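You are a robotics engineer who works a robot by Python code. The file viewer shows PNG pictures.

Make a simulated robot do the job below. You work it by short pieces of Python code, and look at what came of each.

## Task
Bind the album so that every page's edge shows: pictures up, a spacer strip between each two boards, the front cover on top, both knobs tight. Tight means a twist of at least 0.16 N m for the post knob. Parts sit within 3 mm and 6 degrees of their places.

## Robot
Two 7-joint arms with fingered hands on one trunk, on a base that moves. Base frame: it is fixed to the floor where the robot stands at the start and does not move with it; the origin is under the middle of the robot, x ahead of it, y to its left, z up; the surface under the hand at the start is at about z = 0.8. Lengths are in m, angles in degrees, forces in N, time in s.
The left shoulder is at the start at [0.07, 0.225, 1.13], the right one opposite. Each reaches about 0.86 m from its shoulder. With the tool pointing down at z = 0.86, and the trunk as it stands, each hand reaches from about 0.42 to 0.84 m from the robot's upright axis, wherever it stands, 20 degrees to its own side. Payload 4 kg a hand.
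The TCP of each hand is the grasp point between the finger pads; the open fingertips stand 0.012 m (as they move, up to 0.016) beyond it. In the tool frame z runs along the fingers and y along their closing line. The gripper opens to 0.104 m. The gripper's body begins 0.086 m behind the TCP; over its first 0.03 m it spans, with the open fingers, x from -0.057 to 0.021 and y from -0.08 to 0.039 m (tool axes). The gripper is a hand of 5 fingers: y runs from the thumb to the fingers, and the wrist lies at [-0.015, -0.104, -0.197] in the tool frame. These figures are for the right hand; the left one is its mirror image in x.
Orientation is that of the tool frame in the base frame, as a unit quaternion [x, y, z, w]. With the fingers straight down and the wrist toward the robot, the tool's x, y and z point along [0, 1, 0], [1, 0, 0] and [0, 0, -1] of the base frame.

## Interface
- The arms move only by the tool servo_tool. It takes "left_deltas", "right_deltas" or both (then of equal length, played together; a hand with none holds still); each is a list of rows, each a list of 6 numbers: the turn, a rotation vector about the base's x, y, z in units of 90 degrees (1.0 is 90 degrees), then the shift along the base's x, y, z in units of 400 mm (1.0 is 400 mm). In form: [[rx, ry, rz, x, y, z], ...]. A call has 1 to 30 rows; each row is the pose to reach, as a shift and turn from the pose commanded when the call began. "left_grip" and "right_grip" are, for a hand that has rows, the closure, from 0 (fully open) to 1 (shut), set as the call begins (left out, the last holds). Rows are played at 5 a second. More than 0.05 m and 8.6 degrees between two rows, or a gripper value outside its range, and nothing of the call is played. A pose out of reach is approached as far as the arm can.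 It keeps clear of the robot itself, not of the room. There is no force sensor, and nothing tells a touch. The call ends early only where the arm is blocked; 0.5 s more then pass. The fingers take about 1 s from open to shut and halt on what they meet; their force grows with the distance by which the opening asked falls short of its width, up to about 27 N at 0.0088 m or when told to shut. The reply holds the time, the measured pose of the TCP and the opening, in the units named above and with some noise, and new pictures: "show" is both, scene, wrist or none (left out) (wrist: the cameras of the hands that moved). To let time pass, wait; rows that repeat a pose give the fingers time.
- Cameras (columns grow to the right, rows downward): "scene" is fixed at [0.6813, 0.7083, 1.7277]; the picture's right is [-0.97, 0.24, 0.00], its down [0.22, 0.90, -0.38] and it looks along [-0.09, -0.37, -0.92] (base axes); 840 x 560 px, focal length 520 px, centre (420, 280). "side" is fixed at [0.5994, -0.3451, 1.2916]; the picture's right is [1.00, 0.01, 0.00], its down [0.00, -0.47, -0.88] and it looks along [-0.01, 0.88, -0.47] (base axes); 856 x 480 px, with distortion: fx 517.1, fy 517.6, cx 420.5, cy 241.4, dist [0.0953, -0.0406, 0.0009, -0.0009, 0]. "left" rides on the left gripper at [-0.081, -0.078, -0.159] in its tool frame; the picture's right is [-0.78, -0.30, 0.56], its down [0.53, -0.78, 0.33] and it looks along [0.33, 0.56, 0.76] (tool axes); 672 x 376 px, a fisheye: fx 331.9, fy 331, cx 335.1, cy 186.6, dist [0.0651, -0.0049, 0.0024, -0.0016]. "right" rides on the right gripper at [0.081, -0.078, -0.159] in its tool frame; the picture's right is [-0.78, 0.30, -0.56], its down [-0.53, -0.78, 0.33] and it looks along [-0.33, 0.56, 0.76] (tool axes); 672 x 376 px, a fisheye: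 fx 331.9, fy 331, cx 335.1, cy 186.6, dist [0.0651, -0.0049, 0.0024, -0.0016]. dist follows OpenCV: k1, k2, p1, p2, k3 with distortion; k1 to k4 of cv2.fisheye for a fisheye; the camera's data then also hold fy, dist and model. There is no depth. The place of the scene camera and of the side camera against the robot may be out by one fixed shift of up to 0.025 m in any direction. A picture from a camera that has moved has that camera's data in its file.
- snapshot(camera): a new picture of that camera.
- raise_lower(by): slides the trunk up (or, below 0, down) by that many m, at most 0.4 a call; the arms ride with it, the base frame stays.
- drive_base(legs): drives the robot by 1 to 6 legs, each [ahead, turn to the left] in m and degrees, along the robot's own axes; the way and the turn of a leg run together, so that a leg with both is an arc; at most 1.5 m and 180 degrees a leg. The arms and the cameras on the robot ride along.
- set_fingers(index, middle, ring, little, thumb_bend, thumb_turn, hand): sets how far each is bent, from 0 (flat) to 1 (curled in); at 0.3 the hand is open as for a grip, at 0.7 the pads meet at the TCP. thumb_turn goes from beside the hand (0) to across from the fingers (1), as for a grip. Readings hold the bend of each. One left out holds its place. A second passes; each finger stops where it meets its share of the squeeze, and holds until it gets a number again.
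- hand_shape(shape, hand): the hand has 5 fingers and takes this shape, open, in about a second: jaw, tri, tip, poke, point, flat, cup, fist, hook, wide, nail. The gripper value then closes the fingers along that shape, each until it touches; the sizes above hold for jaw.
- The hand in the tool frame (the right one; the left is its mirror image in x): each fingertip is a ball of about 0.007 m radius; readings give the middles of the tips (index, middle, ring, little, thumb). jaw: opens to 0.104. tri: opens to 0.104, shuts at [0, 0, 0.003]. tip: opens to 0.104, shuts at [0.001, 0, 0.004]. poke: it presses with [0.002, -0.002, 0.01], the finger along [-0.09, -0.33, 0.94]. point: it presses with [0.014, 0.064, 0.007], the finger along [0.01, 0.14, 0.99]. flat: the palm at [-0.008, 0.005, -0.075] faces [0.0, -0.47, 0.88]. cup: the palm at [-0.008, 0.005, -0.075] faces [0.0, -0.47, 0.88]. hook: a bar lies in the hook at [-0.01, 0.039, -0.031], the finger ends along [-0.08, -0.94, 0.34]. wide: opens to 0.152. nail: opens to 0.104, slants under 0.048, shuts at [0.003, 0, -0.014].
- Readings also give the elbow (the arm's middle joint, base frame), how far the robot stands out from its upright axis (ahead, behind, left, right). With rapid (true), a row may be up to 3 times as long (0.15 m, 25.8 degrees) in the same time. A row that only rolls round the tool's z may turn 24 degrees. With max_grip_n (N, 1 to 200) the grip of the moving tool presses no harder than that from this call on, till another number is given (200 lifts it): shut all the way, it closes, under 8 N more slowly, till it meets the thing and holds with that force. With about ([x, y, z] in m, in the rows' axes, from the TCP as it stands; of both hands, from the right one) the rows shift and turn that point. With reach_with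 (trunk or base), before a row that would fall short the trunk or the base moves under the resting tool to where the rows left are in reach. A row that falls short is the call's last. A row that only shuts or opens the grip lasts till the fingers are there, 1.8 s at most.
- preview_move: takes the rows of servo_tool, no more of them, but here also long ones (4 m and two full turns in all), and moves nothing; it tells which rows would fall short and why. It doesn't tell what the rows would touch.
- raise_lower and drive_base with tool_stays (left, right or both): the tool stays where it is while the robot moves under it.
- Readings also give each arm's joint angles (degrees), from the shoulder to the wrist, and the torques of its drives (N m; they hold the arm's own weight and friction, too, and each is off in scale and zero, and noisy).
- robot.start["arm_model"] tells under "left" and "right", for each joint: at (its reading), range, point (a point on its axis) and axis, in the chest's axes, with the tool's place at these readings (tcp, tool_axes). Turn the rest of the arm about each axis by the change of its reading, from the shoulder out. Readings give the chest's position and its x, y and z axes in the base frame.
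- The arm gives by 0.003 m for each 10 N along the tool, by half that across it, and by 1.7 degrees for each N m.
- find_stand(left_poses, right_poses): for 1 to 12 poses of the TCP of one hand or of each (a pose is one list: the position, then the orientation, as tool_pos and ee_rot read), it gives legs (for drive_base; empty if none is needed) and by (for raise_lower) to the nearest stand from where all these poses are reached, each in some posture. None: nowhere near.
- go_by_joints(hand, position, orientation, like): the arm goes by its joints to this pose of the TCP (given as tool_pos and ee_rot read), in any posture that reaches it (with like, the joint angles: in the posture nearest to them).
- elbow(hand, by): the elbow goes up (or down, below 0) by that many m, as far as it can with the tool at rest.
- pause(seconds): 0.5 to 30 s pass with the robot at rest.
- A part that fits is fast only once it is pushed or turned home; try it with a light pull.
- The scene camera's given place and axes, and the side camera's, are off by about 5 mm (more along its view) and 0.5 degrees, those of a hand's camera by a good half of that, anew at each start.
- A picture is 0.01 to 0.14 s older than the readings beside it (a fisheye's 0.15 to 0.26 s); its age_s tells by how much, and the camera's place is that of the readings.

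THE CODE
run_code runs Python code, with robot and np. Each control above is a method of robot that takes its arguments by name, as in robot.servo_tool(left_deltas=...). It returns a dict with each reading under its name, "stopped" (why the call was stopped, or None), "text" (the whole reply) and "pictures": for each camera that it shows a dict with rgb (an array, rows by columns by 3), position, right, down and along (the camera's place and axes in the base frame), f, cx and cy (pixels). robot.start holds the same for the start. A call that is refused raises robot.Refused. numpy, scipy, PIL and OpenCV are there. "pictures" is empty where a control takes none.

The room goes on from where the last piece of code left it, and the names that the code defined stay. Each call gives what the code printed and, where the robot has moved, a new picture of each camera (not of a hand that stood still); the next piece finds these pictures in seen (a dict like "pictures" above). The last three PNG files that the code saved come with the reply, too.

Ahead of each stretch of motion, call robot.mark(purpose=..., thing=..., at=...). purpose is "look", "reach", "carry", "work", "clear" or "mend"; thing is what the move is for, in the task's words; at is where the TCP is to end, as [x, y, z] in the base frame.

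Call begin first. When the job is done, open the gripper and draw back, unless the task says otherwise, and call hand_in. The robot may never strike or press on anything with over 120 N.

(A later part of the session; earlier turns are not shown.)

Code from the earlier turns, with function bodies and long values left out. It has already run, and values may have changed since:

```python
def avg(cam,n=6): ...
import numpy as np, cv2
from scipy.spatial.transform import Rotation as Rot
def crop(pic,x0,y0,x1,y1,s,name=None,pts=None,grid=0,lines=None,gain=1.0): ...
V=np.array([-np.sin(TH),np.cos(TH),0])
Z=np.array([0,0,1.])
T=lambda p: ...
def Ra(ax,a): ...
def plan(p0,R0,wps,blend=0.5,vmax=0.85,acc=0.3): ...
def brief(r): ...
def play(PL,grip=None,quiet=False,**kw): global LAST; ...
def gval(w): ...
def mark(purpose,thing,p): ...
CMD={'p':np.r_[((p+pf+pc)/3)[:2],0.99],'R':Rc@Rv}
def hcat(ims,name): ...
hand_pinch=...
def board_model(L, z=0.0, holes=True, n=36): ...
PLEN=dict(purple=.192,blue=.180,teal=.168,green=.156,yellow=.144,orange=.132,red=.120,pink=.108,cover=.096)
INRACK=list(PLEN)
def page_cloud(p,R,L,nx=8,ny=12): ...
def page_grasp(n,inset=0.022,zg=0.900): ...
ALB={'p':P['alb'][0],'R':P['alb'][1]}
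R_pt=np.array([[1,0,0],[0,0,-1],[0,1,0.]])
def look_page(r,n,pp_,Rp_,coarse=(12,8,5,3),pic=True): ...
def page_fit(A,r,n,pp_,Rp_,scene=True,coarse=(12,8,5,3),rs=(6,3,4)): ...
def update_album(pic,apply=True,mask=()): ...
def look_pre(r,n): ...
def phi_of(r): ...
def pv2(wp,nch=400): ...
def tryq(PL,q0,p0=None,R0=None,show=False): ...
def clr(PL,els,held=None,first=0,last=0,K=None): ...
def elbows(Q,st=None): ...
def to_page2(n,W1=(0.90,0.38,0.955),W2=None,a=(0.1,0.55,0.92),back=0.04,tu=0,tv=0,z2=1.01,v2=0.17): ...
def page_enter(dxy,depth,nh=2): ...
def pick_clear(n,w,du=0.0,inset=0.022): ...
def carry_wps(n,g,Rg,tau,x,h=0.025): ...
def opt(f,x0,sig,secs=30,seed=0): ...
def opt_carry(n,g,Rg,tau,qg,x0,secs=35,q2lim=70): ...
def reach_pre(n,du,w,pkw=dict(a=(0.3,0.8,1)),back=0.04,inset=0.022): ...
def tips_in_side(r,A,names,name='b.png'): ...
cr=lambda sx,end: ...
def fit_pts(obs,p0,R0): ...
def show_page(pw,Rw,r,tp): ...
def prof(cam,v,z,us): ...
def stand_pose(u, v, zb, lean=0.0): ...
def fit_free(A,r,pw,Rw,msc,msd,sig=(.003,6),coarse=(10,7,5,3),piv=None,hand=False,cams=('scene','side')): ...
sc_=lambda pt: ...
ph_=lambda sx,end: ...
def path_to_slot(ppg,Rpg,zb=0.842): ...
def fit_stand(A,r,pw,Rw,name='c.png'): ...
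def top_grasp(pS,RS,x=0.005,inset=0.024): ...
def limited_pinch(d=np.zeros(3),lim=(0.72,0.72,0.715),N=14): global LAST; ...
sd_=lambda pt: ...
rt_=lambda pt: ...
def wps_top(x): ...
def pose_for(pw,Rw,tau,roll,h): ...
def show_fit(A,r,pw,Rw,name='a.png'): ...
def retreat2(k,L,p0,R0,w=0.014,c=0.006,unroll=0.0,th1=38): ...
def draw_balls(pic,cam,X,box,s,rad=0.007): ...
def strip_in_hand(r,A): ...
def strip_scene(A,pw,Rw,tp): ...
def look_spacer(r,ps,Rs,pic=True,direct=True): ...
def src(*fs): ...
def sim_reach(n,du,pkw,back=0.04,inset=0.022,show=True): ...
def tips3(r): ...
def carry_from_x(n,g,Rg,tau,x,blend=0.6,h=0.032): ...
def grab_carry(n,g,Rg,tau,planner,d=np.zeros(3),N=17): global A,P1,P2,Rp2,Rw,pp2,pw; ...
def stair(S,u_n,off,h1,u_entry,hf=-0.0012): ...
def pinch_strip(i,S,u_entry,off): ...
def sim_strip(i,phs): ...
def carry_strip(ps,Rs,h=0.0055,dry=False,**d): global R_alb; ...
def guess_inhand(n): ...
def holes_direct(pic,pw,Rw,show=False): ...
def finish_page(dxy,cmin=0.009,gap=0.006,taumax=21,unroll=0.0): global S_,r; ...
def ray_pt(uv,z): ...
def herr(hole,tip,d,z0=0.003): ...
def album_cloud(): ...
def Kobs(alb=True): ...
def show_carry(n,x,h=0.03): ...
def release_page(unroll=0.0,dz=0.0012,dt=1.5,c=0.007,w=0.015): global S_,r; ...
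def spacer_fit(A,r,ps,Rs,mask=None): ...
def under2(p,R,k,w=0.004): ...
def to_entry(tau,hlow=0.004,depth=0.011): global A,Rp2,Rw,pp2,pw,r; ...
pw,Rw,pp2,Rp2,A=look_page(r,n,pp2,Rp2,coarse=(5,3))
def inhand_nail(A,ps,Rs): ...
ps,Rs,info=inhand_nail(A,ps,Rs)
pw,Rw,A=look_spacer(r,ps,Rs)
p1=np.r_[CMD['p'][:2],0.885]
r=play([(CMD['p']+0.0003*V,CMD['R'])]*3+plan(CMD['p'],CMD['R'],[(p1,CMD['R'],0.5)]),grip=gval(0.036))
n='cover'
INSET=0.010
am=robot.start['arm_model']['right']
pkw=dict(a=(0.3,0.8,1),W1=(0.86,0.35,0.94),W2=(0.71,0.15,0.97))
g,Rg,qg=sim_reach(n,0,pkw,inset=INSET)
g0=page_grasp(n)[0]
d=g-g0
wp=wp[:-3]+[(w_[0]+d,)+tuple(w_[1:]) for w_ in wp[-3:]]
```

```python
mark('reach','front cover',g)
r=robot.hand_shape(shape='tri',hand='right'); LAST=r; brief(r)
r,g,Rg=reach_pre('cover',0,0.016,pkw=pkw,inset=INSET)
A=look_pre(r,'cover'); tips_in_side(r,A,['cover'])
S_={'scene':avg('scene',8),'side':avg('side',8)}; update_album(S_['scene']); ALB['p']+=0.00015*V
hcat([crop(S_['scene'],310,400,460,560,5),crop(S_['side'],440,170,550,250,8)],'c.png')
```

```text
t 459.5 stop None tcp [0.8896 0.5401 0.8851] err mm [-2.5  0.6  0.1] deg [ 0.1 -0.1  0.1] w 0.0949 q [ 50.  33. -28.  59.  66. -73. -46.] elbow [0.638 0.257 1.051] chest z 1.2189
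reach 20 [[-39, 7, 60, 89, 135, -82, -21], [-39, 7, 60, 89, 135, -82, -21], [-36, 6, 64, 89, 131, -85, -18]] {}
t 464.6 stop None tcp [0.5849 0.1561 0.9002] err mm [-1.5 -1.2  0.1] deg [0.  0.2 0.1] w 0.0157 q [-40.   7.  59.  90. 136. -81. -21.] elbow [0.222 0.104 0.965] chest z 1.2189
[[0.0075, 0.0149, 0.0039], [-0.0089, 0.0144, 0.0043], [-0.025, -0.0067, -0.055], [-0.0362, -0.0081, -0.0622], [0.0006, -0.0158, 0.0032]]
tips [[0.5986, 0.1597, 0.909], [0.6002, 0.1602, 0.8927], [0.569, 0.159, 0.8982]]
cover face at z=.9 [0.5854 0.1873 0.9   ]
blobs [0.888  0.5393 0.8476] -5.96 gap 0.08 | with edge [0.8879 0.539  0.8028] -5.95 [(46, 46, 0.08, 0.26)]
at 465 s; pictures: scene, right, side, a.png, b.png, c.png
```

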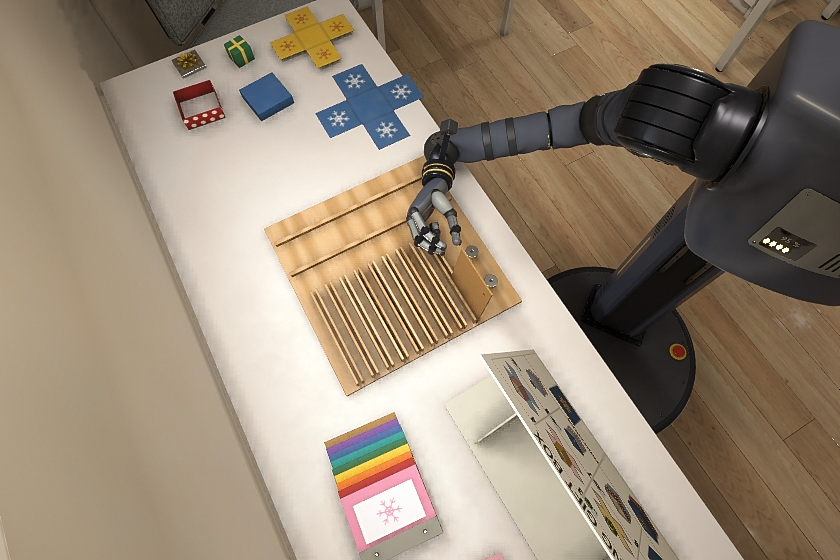

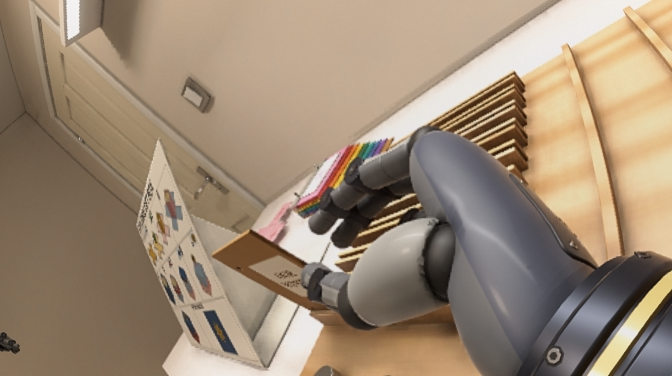

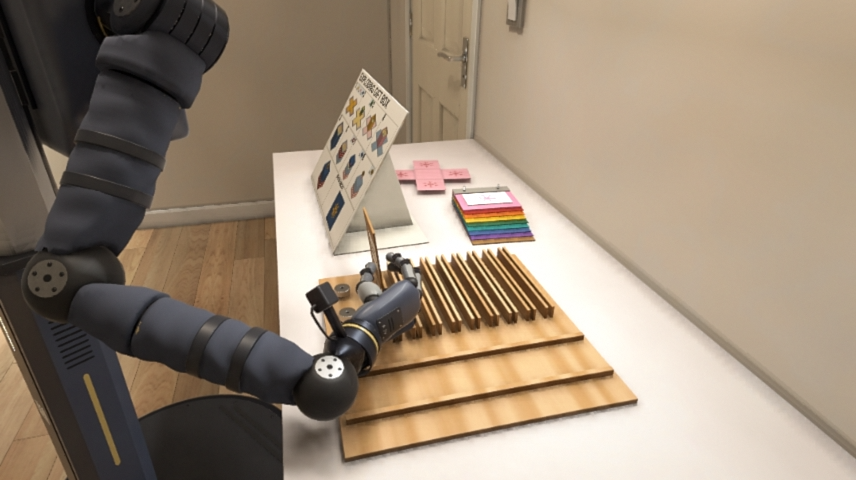

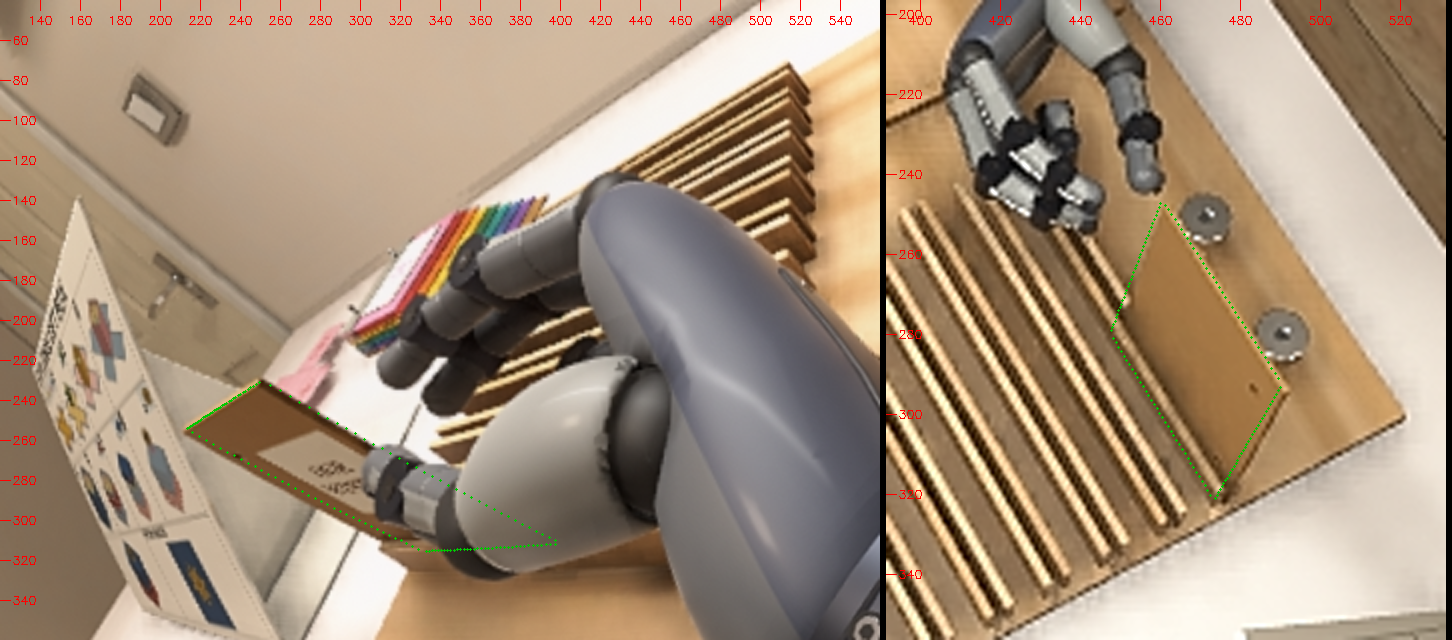

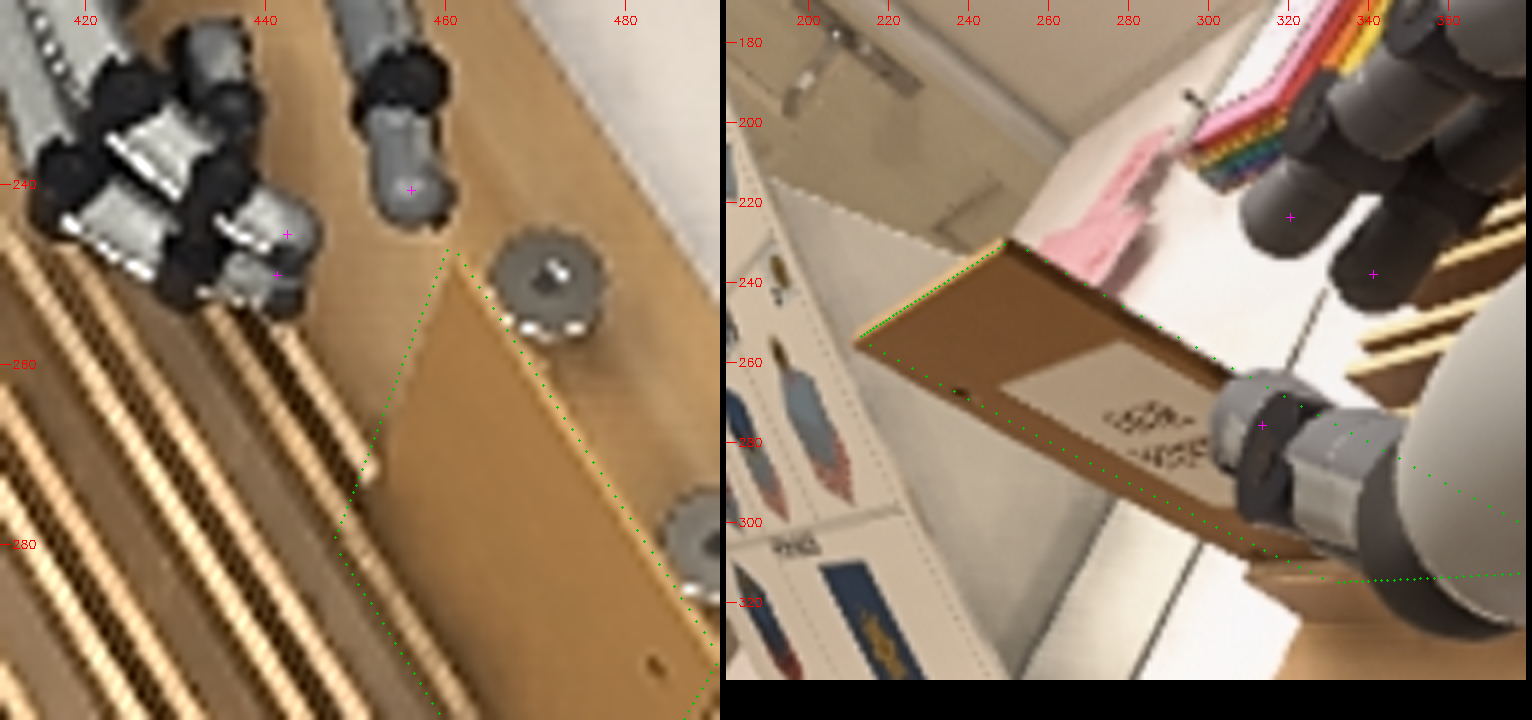

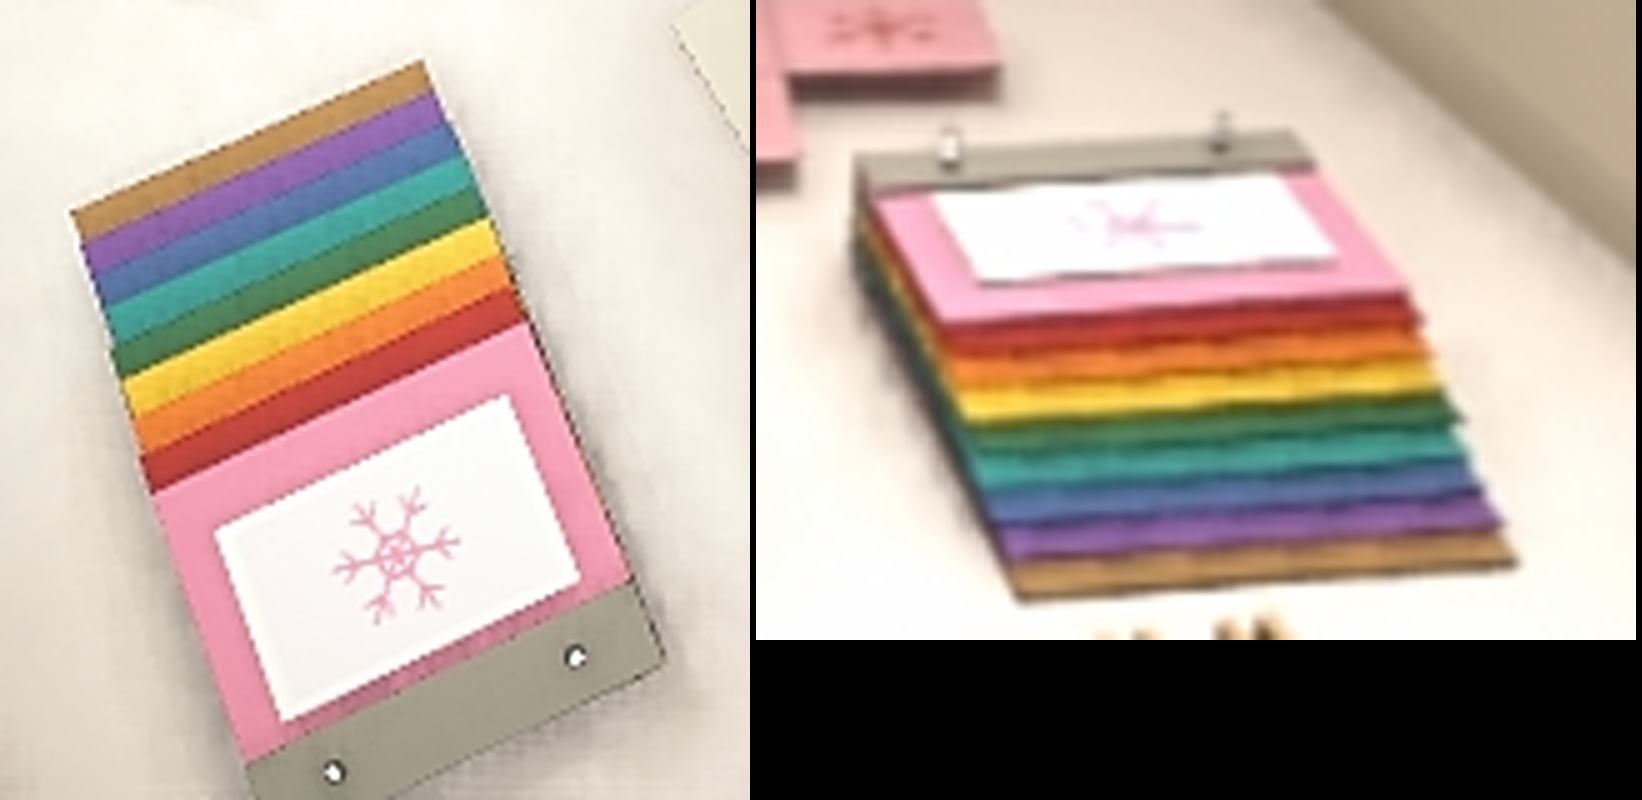

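```python
src(page_fit,board_model)
n='cover'; k=9; tau=17; ALBOBS=True
def guess_inhand(n): return np.array([-0.029,-0.007,PLEN[n]-0.013-INSET]),Rot.from_rotvec(np.radians([4.5,-0.8,2])).as_matrix()@R_pt
PLa=plan(CMD['p'],CMD['R'],[(g,Rg,0.3)]); qg=tryq(PLa,r['right_joint angles'])[1][0][-1]; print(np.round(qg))
x0=np.array([0.046,0.74,0.21,0.96,0.12,0.925,0.29,0.95,0.40,0,0.])
xC=np.array(opt_carry(n,g,Rg,tau,qg,x0,secs=55)); show_carry(n,xC)
```

```text
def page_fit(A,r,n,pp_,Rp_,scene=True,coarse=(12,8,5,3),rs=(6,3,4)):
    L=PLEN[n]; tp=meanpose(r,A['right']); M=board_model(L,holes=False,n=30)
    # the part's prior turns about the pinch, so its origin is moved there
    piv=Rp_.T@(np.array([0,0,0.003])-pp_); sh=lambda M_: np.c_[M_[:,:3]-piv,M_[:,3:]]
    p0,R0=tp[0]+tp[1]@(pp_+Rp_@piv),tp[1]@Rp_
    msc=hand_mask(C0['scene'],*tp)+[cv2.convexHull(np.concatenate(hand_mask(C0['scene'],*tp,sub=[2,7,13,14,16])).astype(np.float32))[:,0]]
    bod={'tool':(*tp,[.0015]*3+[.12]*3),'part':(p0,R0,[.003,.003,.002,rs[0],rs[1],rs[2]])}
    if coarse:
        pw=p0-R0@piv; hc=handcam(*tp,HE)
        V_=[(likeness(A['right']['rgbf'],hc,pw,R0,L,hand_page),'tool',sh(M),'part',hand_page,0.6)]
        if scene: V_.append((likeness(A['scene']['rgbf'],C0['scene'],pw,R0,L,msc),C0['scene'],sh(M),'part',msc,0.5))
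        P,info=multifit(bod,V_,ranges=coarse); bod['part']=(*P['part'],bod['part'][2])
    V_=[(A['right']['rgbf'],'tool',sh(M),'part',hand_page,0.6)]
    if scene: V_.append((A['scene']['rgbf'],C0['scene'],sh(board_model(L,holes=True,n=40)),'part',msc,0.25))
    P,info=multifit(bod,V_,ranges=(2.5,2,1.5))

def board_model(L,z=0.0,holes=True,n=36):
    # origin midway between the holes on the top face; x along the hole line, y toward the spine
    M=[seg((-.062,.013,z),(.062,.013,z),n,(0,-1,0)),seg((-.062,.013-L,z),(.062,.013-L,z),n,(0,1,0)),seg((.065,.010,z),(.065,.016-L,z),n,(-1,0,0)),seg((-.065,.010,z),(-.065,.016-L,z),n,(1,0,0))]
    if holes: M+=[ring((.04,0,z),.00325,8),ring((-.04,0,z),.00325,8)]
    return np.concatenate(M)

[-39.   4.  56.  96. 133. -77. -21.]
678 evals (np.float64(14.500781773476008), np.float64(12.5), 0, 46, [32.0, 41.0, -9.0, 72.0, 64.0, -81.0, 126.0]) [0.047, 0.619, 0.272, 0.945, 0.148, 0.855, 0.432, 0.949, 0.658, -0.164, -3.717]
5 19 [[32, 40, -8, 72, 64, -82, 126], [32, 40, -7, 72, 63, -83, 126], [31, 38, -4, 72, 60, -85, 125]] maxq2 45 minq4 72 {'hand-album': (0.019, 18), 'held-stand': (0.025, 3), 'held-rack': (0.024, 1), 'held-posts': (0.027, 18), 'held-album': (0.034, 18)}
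at 465 s; pictures: none, as the robot has not moved
```

```python
for W1,a1,W2,a2 in (((0.67,0.235,0.95),0.15,(0.86,0.39,0.945),0.62),((0.70,0.225,0.95),0.2,(0.875,0.38,0.945),0.62),((0.70,0.24,0.955),0.25,(0.86,0.39,0.94),0.7)):
    x=np.array([0.047,*W1,a1,*W2,a2,0,-2]); P1,P2=carry_from_x(n,g,Rg,tau,x,h=0.028); INRACK.remove(n); K=Kobs(); INRACK.append(n); held=page_cloud(*guess_inhand(n),PLEN[n],6,6)
    rs_=tryq(P1+P2,qg,g,Rg); o=rs_[1][0][len(P1):]; print(W1,len(P1),len(P2),np.round(o[-1]),'maxq2',round(o[:,1].max()),{k_:v for k_,v in clr(P2,elbows(o),held,0,0,K).items() if v[0]<0.07})
```

```text
(0.67, 0.235, 0.95) 5 20 [ 35.  49. -24.  72.  75. -73. 130.] maxq2 67 {'hand-rack': (0.059, 0), 'hand-strips': (0.053, 0), 'hand-album': (0.017, 19), 'hand-table': (0.054, 19), 'hand-wall': (0.062, 19), 'arm-strips': (0.058, 0), 'held-rack': (0.025, 0), 'held-posts': (0.024, 17), 'held-album': (0.032, 18), 'held-table': (0.049, 0)}
(0.7, 0.225, 0.95) 5 20 [ 37.  51. -30.  72.  79. -70. 130.] maxq2 82 {'hand-rack': (0.059, 0), 'hand-strips': (0.053, 0), 'hand-album': (0.017, 19), 'hand-table': (0.054, 19), 'hand-wall': (0.062, 19), 'arm-strips': (0.058, 0), 'held-rack': (0.024, 1), 'held-posts': (0.024, 17), 'held-album': (0.032, 17), 'held-table': (0.049, 0)}
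(0.7, 0.24, 0.955) 5 19 [ 37.  51. -29.  72.  79. -70. 130.] maxq2 79 {'hand-rack': (0.06, 0), 'hand-strips': (0.053, 0), 'hand-album': (0.017, 18), 'hand-table': (0.054, 18), 'hand-wall': (0.062, 18), 'arm-strips': (0.058, 0), 'held-rack': (0.025, 0), 'held-posts': (0.024, 17), 'held-album': (0.032, 18), 'held-table': (0.049, 0)}
at 465 s; pictures: none, as the robot has not moved
```

```python
xC=np.array([0.047,0.665,0.237,0.95,0.15,0.86,0.39,0.945,0.62,0,-2])
r=grab_carry(n,g,Rg,tau,lambda g_,R_:carry_from_x(n,g_,R_,tau,xC,h=0.029),d=0.0012*V,N=16)
ALBOBS=False
print(holes_direct(A['scene'],pw,Rw))
```

```text
5 20 [[35, 49, -24, 72, 76, -73, 130], [35, 49, -23, 72, 75, -74, 130], [33, 44, -14, 72, 68, -79, 128]] maxq2 66 {'hand-album': (0.018, 19), 'held-rack': (0.025, 0), 'held-posts': (0.025, 17), 'held-album': (0.033, 17)}
t 465.8 stop None tcp [0.5867 0.1969 0.9007] err mm [ 0.4 -1.6  0.6] deg [0.  0.2 0.1] w 0.0157 q [-40.   4.  56.  96. 133. -76. -21.] elbow [0.212 0.118 0.962] chest z 1.2183
t 467.1 stop None tcp [0.5867 0.1967 0.9006] err mm [ 0.3 -1.8  0.5] deg [0.  0.2 0.1] w 0.0001 q [-40.   4.  56.  96. 133. -76. -21.] elbow [0.212 0.118 0.962] chest z 1.2182
tips [[9.9, 5.1, 5.0], [-7.9, 3.9, 2.4], [0.1, -8.4, 3.5]] roll 4 pitch 1 [0.7, 0.71, 0.97, 0.98, 0.7, 1.0]
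t 468.6 stop None tcp [0.588  0.1979 0.9474] err mm [-0.3 -0.6  0.7] deg [-0.1  0.1  0.1] w 0.0001 q [-43.   4.  58. 104. 134. -73. -15.] elbow [0.2   0.111 0.974] chest z 1.2183
tips [[8.6, 4.7, 4.2], [-7.9, 3.9, 2.4], [0.1, -8.4, 3.5]] roll 3 pitch -1 [0.7, 0.71, 1.0, 1.0, 0.7, 1.0]
t 473.3 stop None tcp [0.907  0.4663 0.8978] err mm [-1.6 -0.1 -1.1] deg [-0.2  0.1 -0.1] w 0.0001 q [ 36.  48. -23.  71.  75. -74. 129.] elbow [0.61  0.15  1.048] chest z 1.2182
tips [[8.2, 4.0, 3.5], [-7.9, 3.9, 2.4], [0.1, -8.4, 3.5]] roll 0 pitch -3 [0.7, 0.71, 1.0, 1.0, 0.7, 1.0]
[(53, 56, 0.17, 0.59), (135, 135, 0.08, 0.19)] tool [0.9083 0.4678 0.897 ] shift [ 0.0011  0.0018 -0.0009]
 page [0.8878 0.5408 0.8741] [-18.38  -1.06   0.3 ] holes [[-0.32, 1.0, 24.88], [-0.33, 1.65, 26.27]] in hand [-0.0287 -0.0058  0.0736] [ 3.3  -0.76  0.85]
[[-0.29  1.06]
 [-0.41  1.62]]
at 473 s; pictures: scene, right, side, a.png
```

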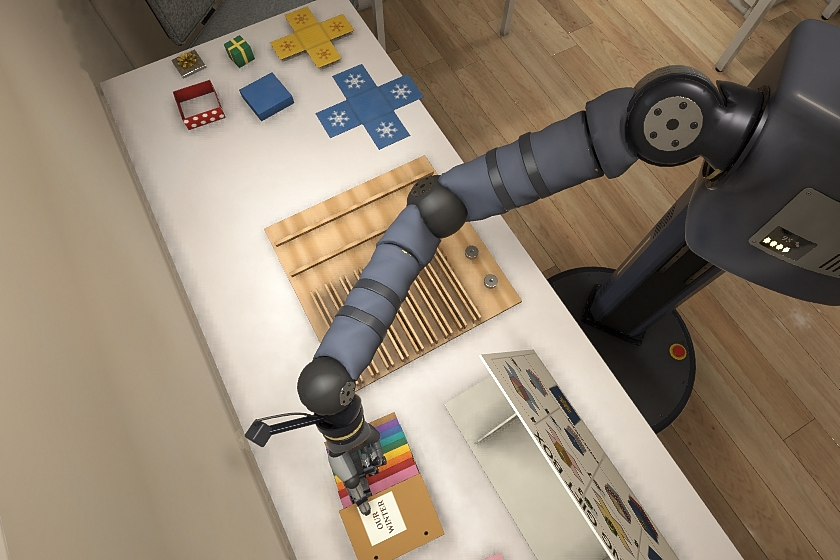

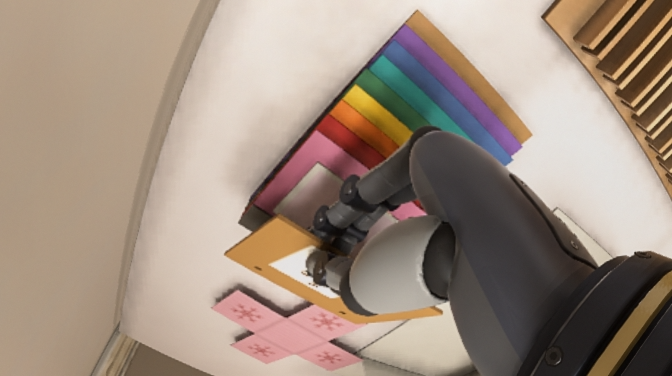

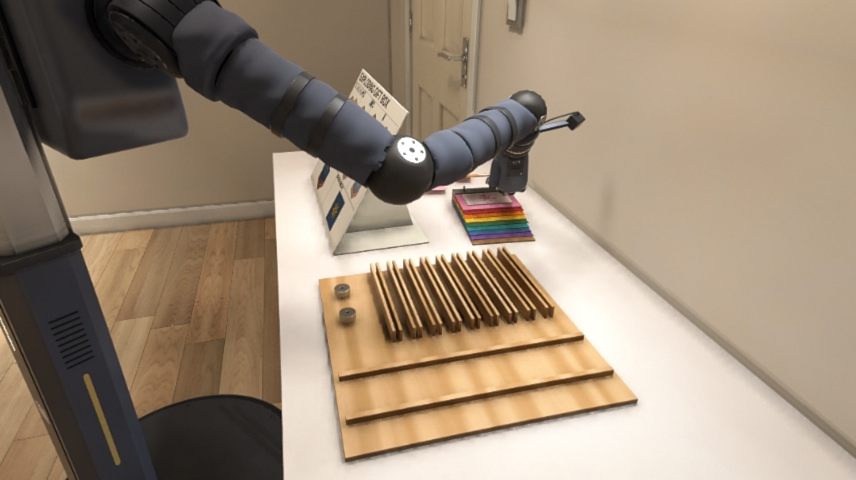

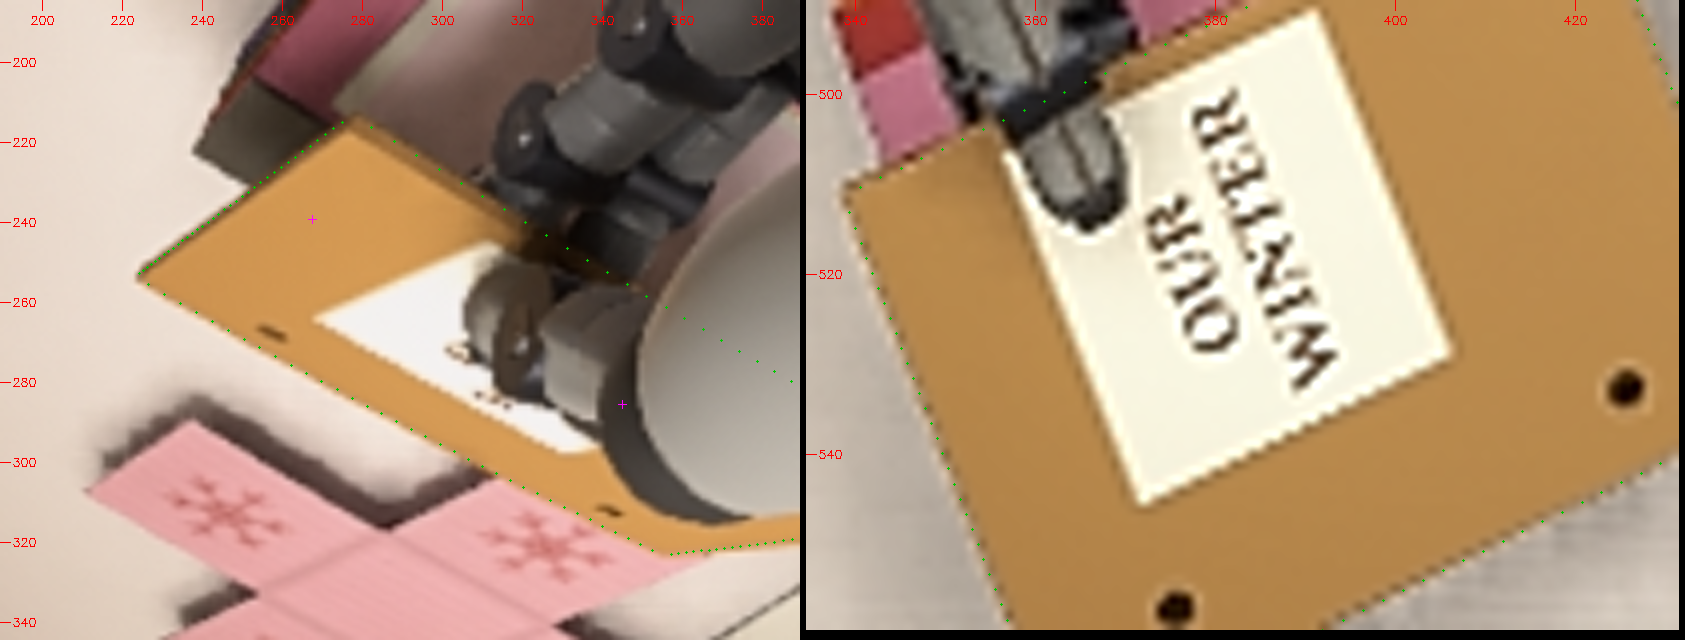

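```python
to_entry(18,hlow=0.005,depth=0.0085)
```

```text
under at entry 0.013485943572868427 deeper 0.0049859435728684745
[ 34.  47. -23.  68.  75. -71. 126.] {}
t 474.6 stop None tcp [0.9076 0.4647 0.8761] err mm [-1.   0.  -1.2] deg [-0.2 -0.   0.2] w 0.0001 q [ 34.  47. -23.  69.  75. -72. 128.] elbow [0.607 0.16  1.041] chest z 1.2182
tips [[8.0, 4.9, 3.8], [-10.0, 4.3, 4.1], [0.1, -8.4, 3.5]] roll 2 pitch 2 [0.7, 0.71, 1.0, 1.0, 0.7, 1.0]
[(59, 61, 0.22, 0.23), (140, 141, 0.1, 0.14)] tool [0.9089 0.4665 0.8758] shift [0.0017 0.0017 0.0001]
 page [0.8873 0.5403 0.8546] [-17.51   0.62  -0.21] holes [[-0.73, 0.98, 6.42], [-0.73, 0.56, 5.62]] in hand [-0.0301 -0.0066  0.0736] [ 3.8  -0.72  1.55]
[[-0.36  0.55]
 [-0.74  0.2 ]]
at 475 s; pictures: scene, right, side, a.png
```

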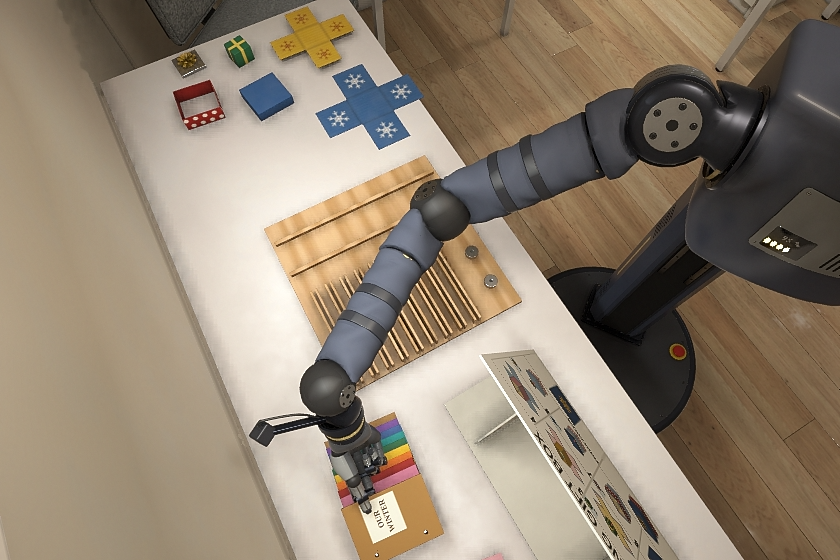

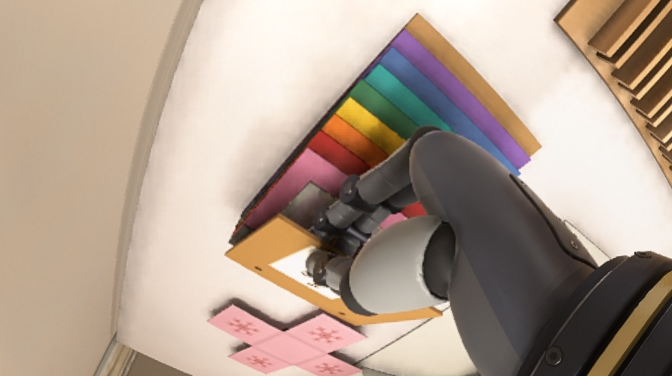

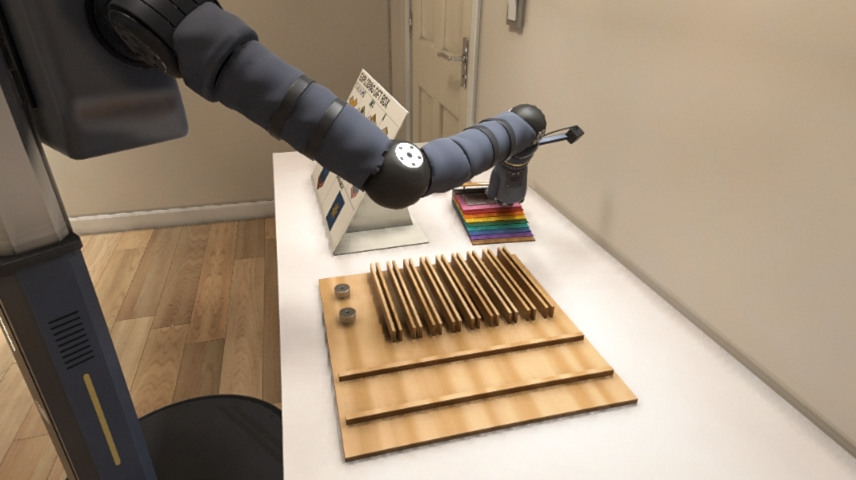

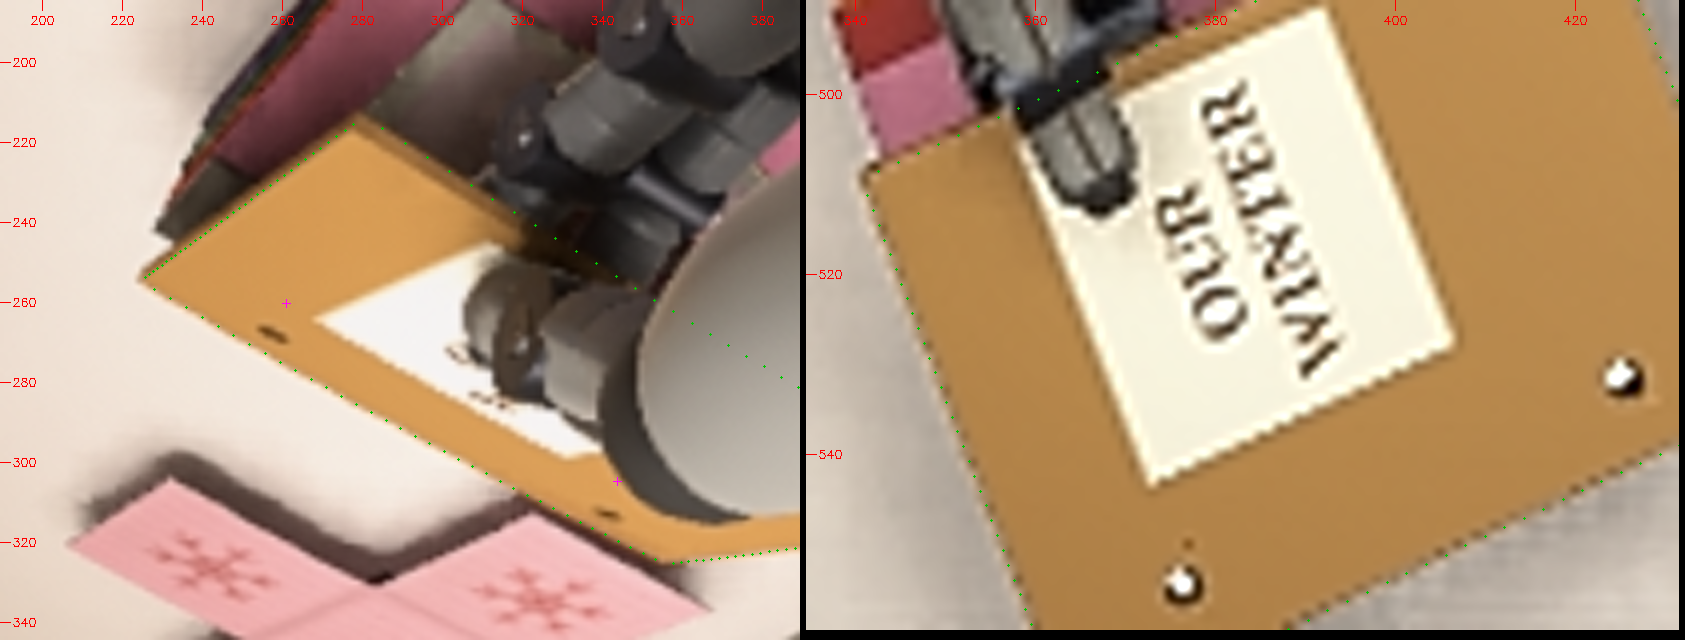

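```python
r=page_enter((0.4,-0.4),0.0088); tips3(r)
pw,Rw,pp2,Rp2,A=look_page(r,n,pp2,Rp2,coarse=(5,3)); print(holes_direct(A['scene'],pw,Rw))
```

```text
t 476.5 stop None tcp [0.9079 0.4642 0.8672] err mm [-1.  -0.  -1.3] deg [-0.2 -0.   0.2] w 0.0001 q [ 34.  47. -23.  68.  75. -71. 126.] elbow [0.608 0.158 1.036] chest z 1.2182
tips [[8.0, 4.9, 3.8], [-9.6, 4.8, 4.2], [0.1, -8.4, 3.5]] roll 0 pitch 2 [0.7, 0.71, 1.0, 1.0, 0.7, 1.0]
[(53, 62, 0.16, 0.04), (138, 142, 0.12, 0.29)] tool [0.9084 0.4638 0.8671] shift [0.0005 0.0001 0.0004]
 page [0.8886 0.5395 0.8472] [-17.02   0.46  -0.75] holes [[0.63, 0.74, -1.1], [0.62, -0.39, -1.57]] in hand [-0.0284 -0.0085  0.0751] [ 4.17 -0.07  1.51]
[[0.64 0.47]
 [0.64 0.04]]
at 477 s; pictures: scene, right, side, a.png
```

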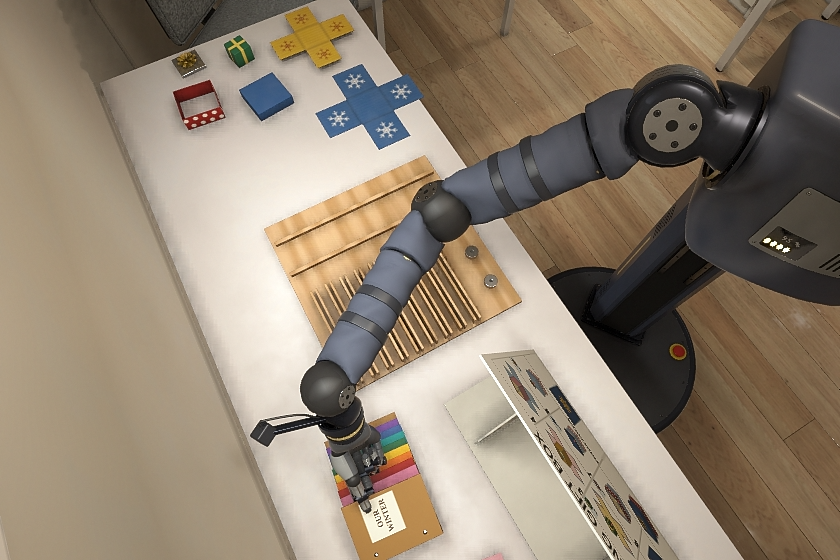

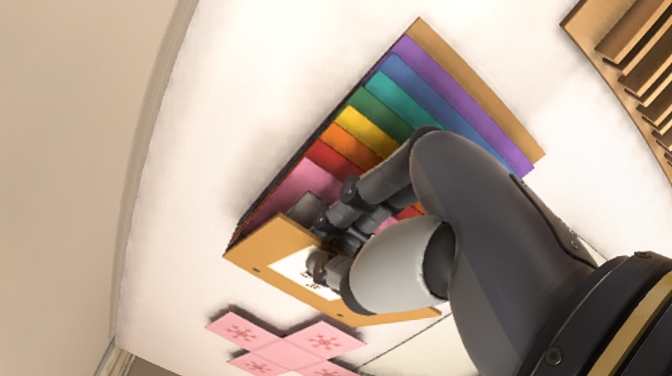

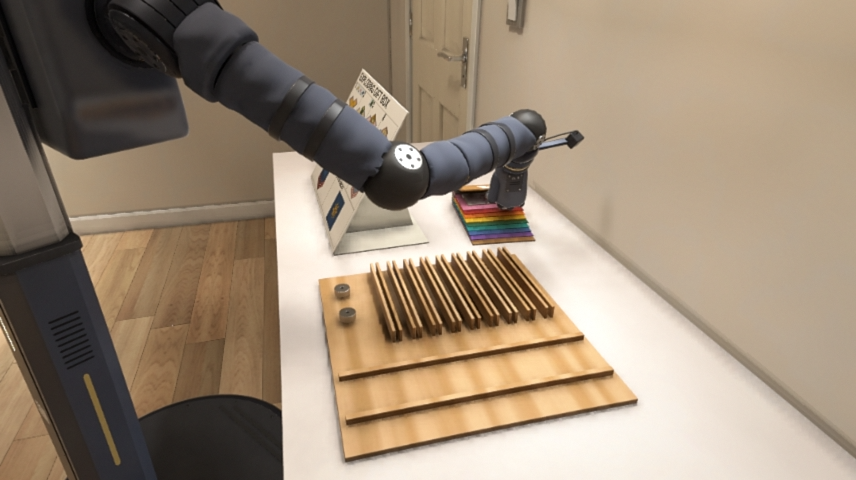

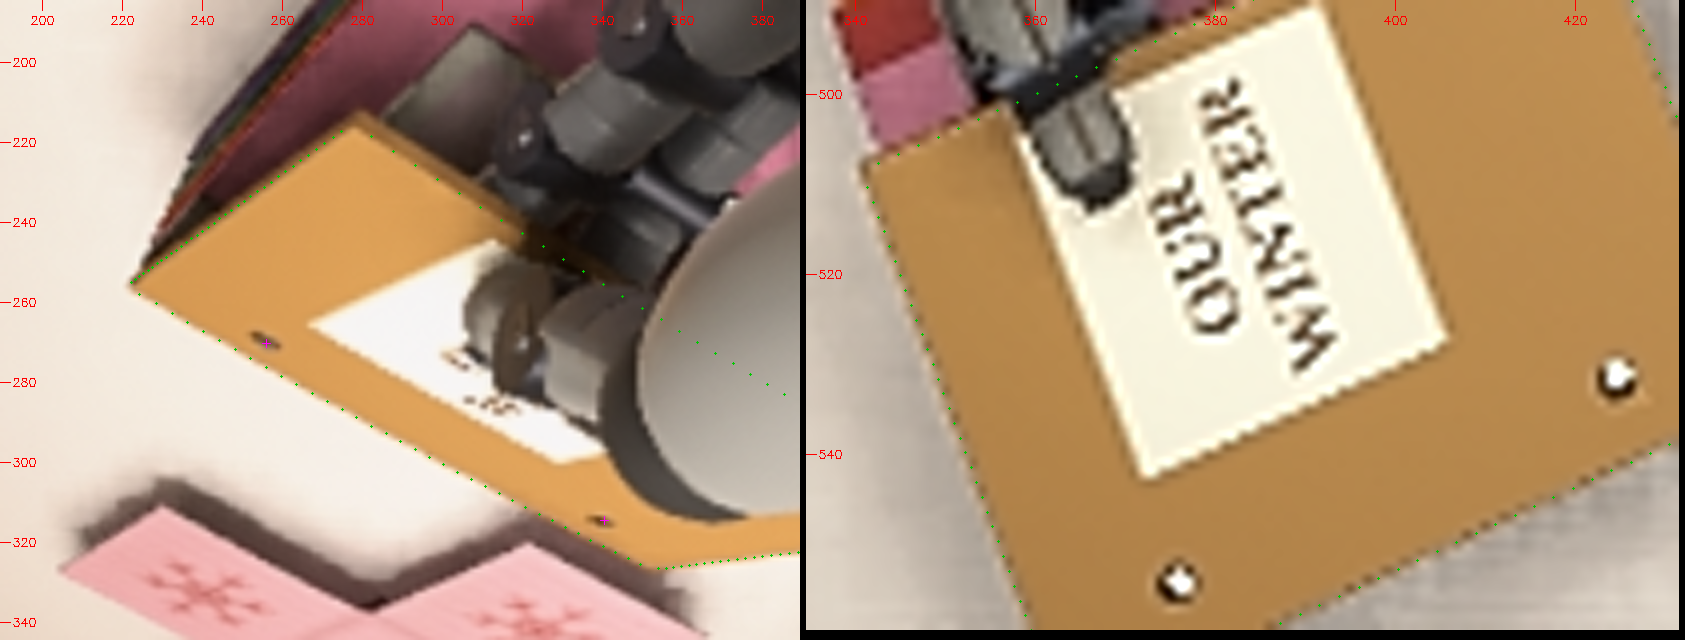

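```python
A2={'right':avg('right',12),'side':avg('side',10)}
hcat([crop(A2['right'],240,255,272,283,20),crop(A2['right'],325,300,357,328,20),crop(A2['side'],445,175,490,205,16)],'e.png')
```

```text
at 477 s; pictures: none, as the robot has not moved
```

View /workdir/runs/start0/e.png

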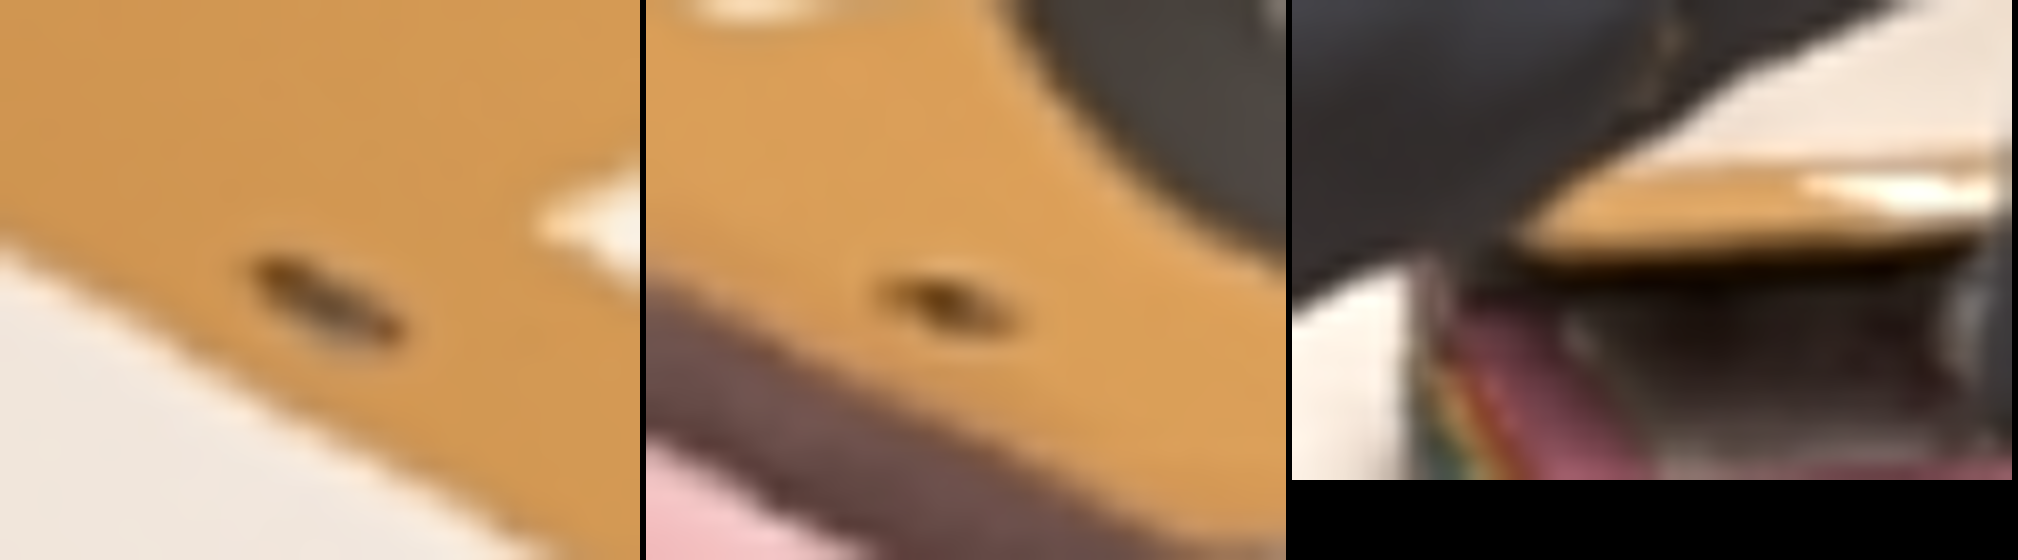

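```python
CMDp=CMD['p'].copy()
def release_page(unroll=0.0,dz=0.0012,dt=1.5,c=0.007,w=0.015,dxy=(0,0)):
    global r,S_
    nm=n+' page' if n!='cover' else 'front cover'
    p0=CMD['p']+dz*Z+ALB['R']@np.array([dxy[0],dxy[1],0])/1000; R0=Ra(ALB['R'][:,0],-dt)@CMD['R']; print('under when open',under2(p0,R0,k,w).min())
    wr=retreat2(k,PLEN[n],p0,R0,unroll=unroll,c=c); P2=[(p0,R0)]*2+plan(p0,R0,wr,blend=0.08)
    rs_=tryq(P2,r['right_joint angles']); o=rs_[1][0]; c_=clr(P2,elbows(o),None,0,0,Kobs())
    print(len(P2),np.round(o[-1]),'minq6',round(o[:,5].min()),'maxq2',round(o[:,1].max()),{k_:v for k_,v in c_.items() if v[0]<0.05}, [np.round(T(w_[0]),3).tolist() for w_ in wr])
    assert min(v[0] for v in c_.values())>0.012
    mark('clear',nm,wr[-1][0]); r=play(P2,grip=gval(w))
    S_={'scene':avg('scene',8),'side':avg('side',6)}
    hcat([crop(S_['scene'],300,400,460,560,5),crop(S_['side'],440,170,550,250,8)],'a.png'); print(phi_of(r))
release_page(w=0.014,dz=0.0,dt=2.0,c=0.005,dxy=(-0.3,0))
```

```text
under when open 0.0013492801135868236
9 [ 49.  48. -35.  71.  61. -94. 139.] minq6 -94 maxq2 48 {} [[0.909, 0.463, 0.87], [0.908, 0.46, 0.87], [0.908, 0.458, 0.869], [0.908, 0.454, 0.868], [0.907, 0.451, 0.863], [0.907, 0.446, 0.863], [0.906, 0.438, 0.913]]
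t 479.5 stop None tcp [0.9035 0.4386 0.9123] err mm [-2.5  0.4 -0.4] deg [-0.3 -0.2 -0.1] w 0.0131 q [ 49.  47. -35.  71.  60. -94. 139.] elbow [0.641 0.184 1.081] chest z 1.2182
57.0
at 480 s; pictures: scene, right, side, a.png
```

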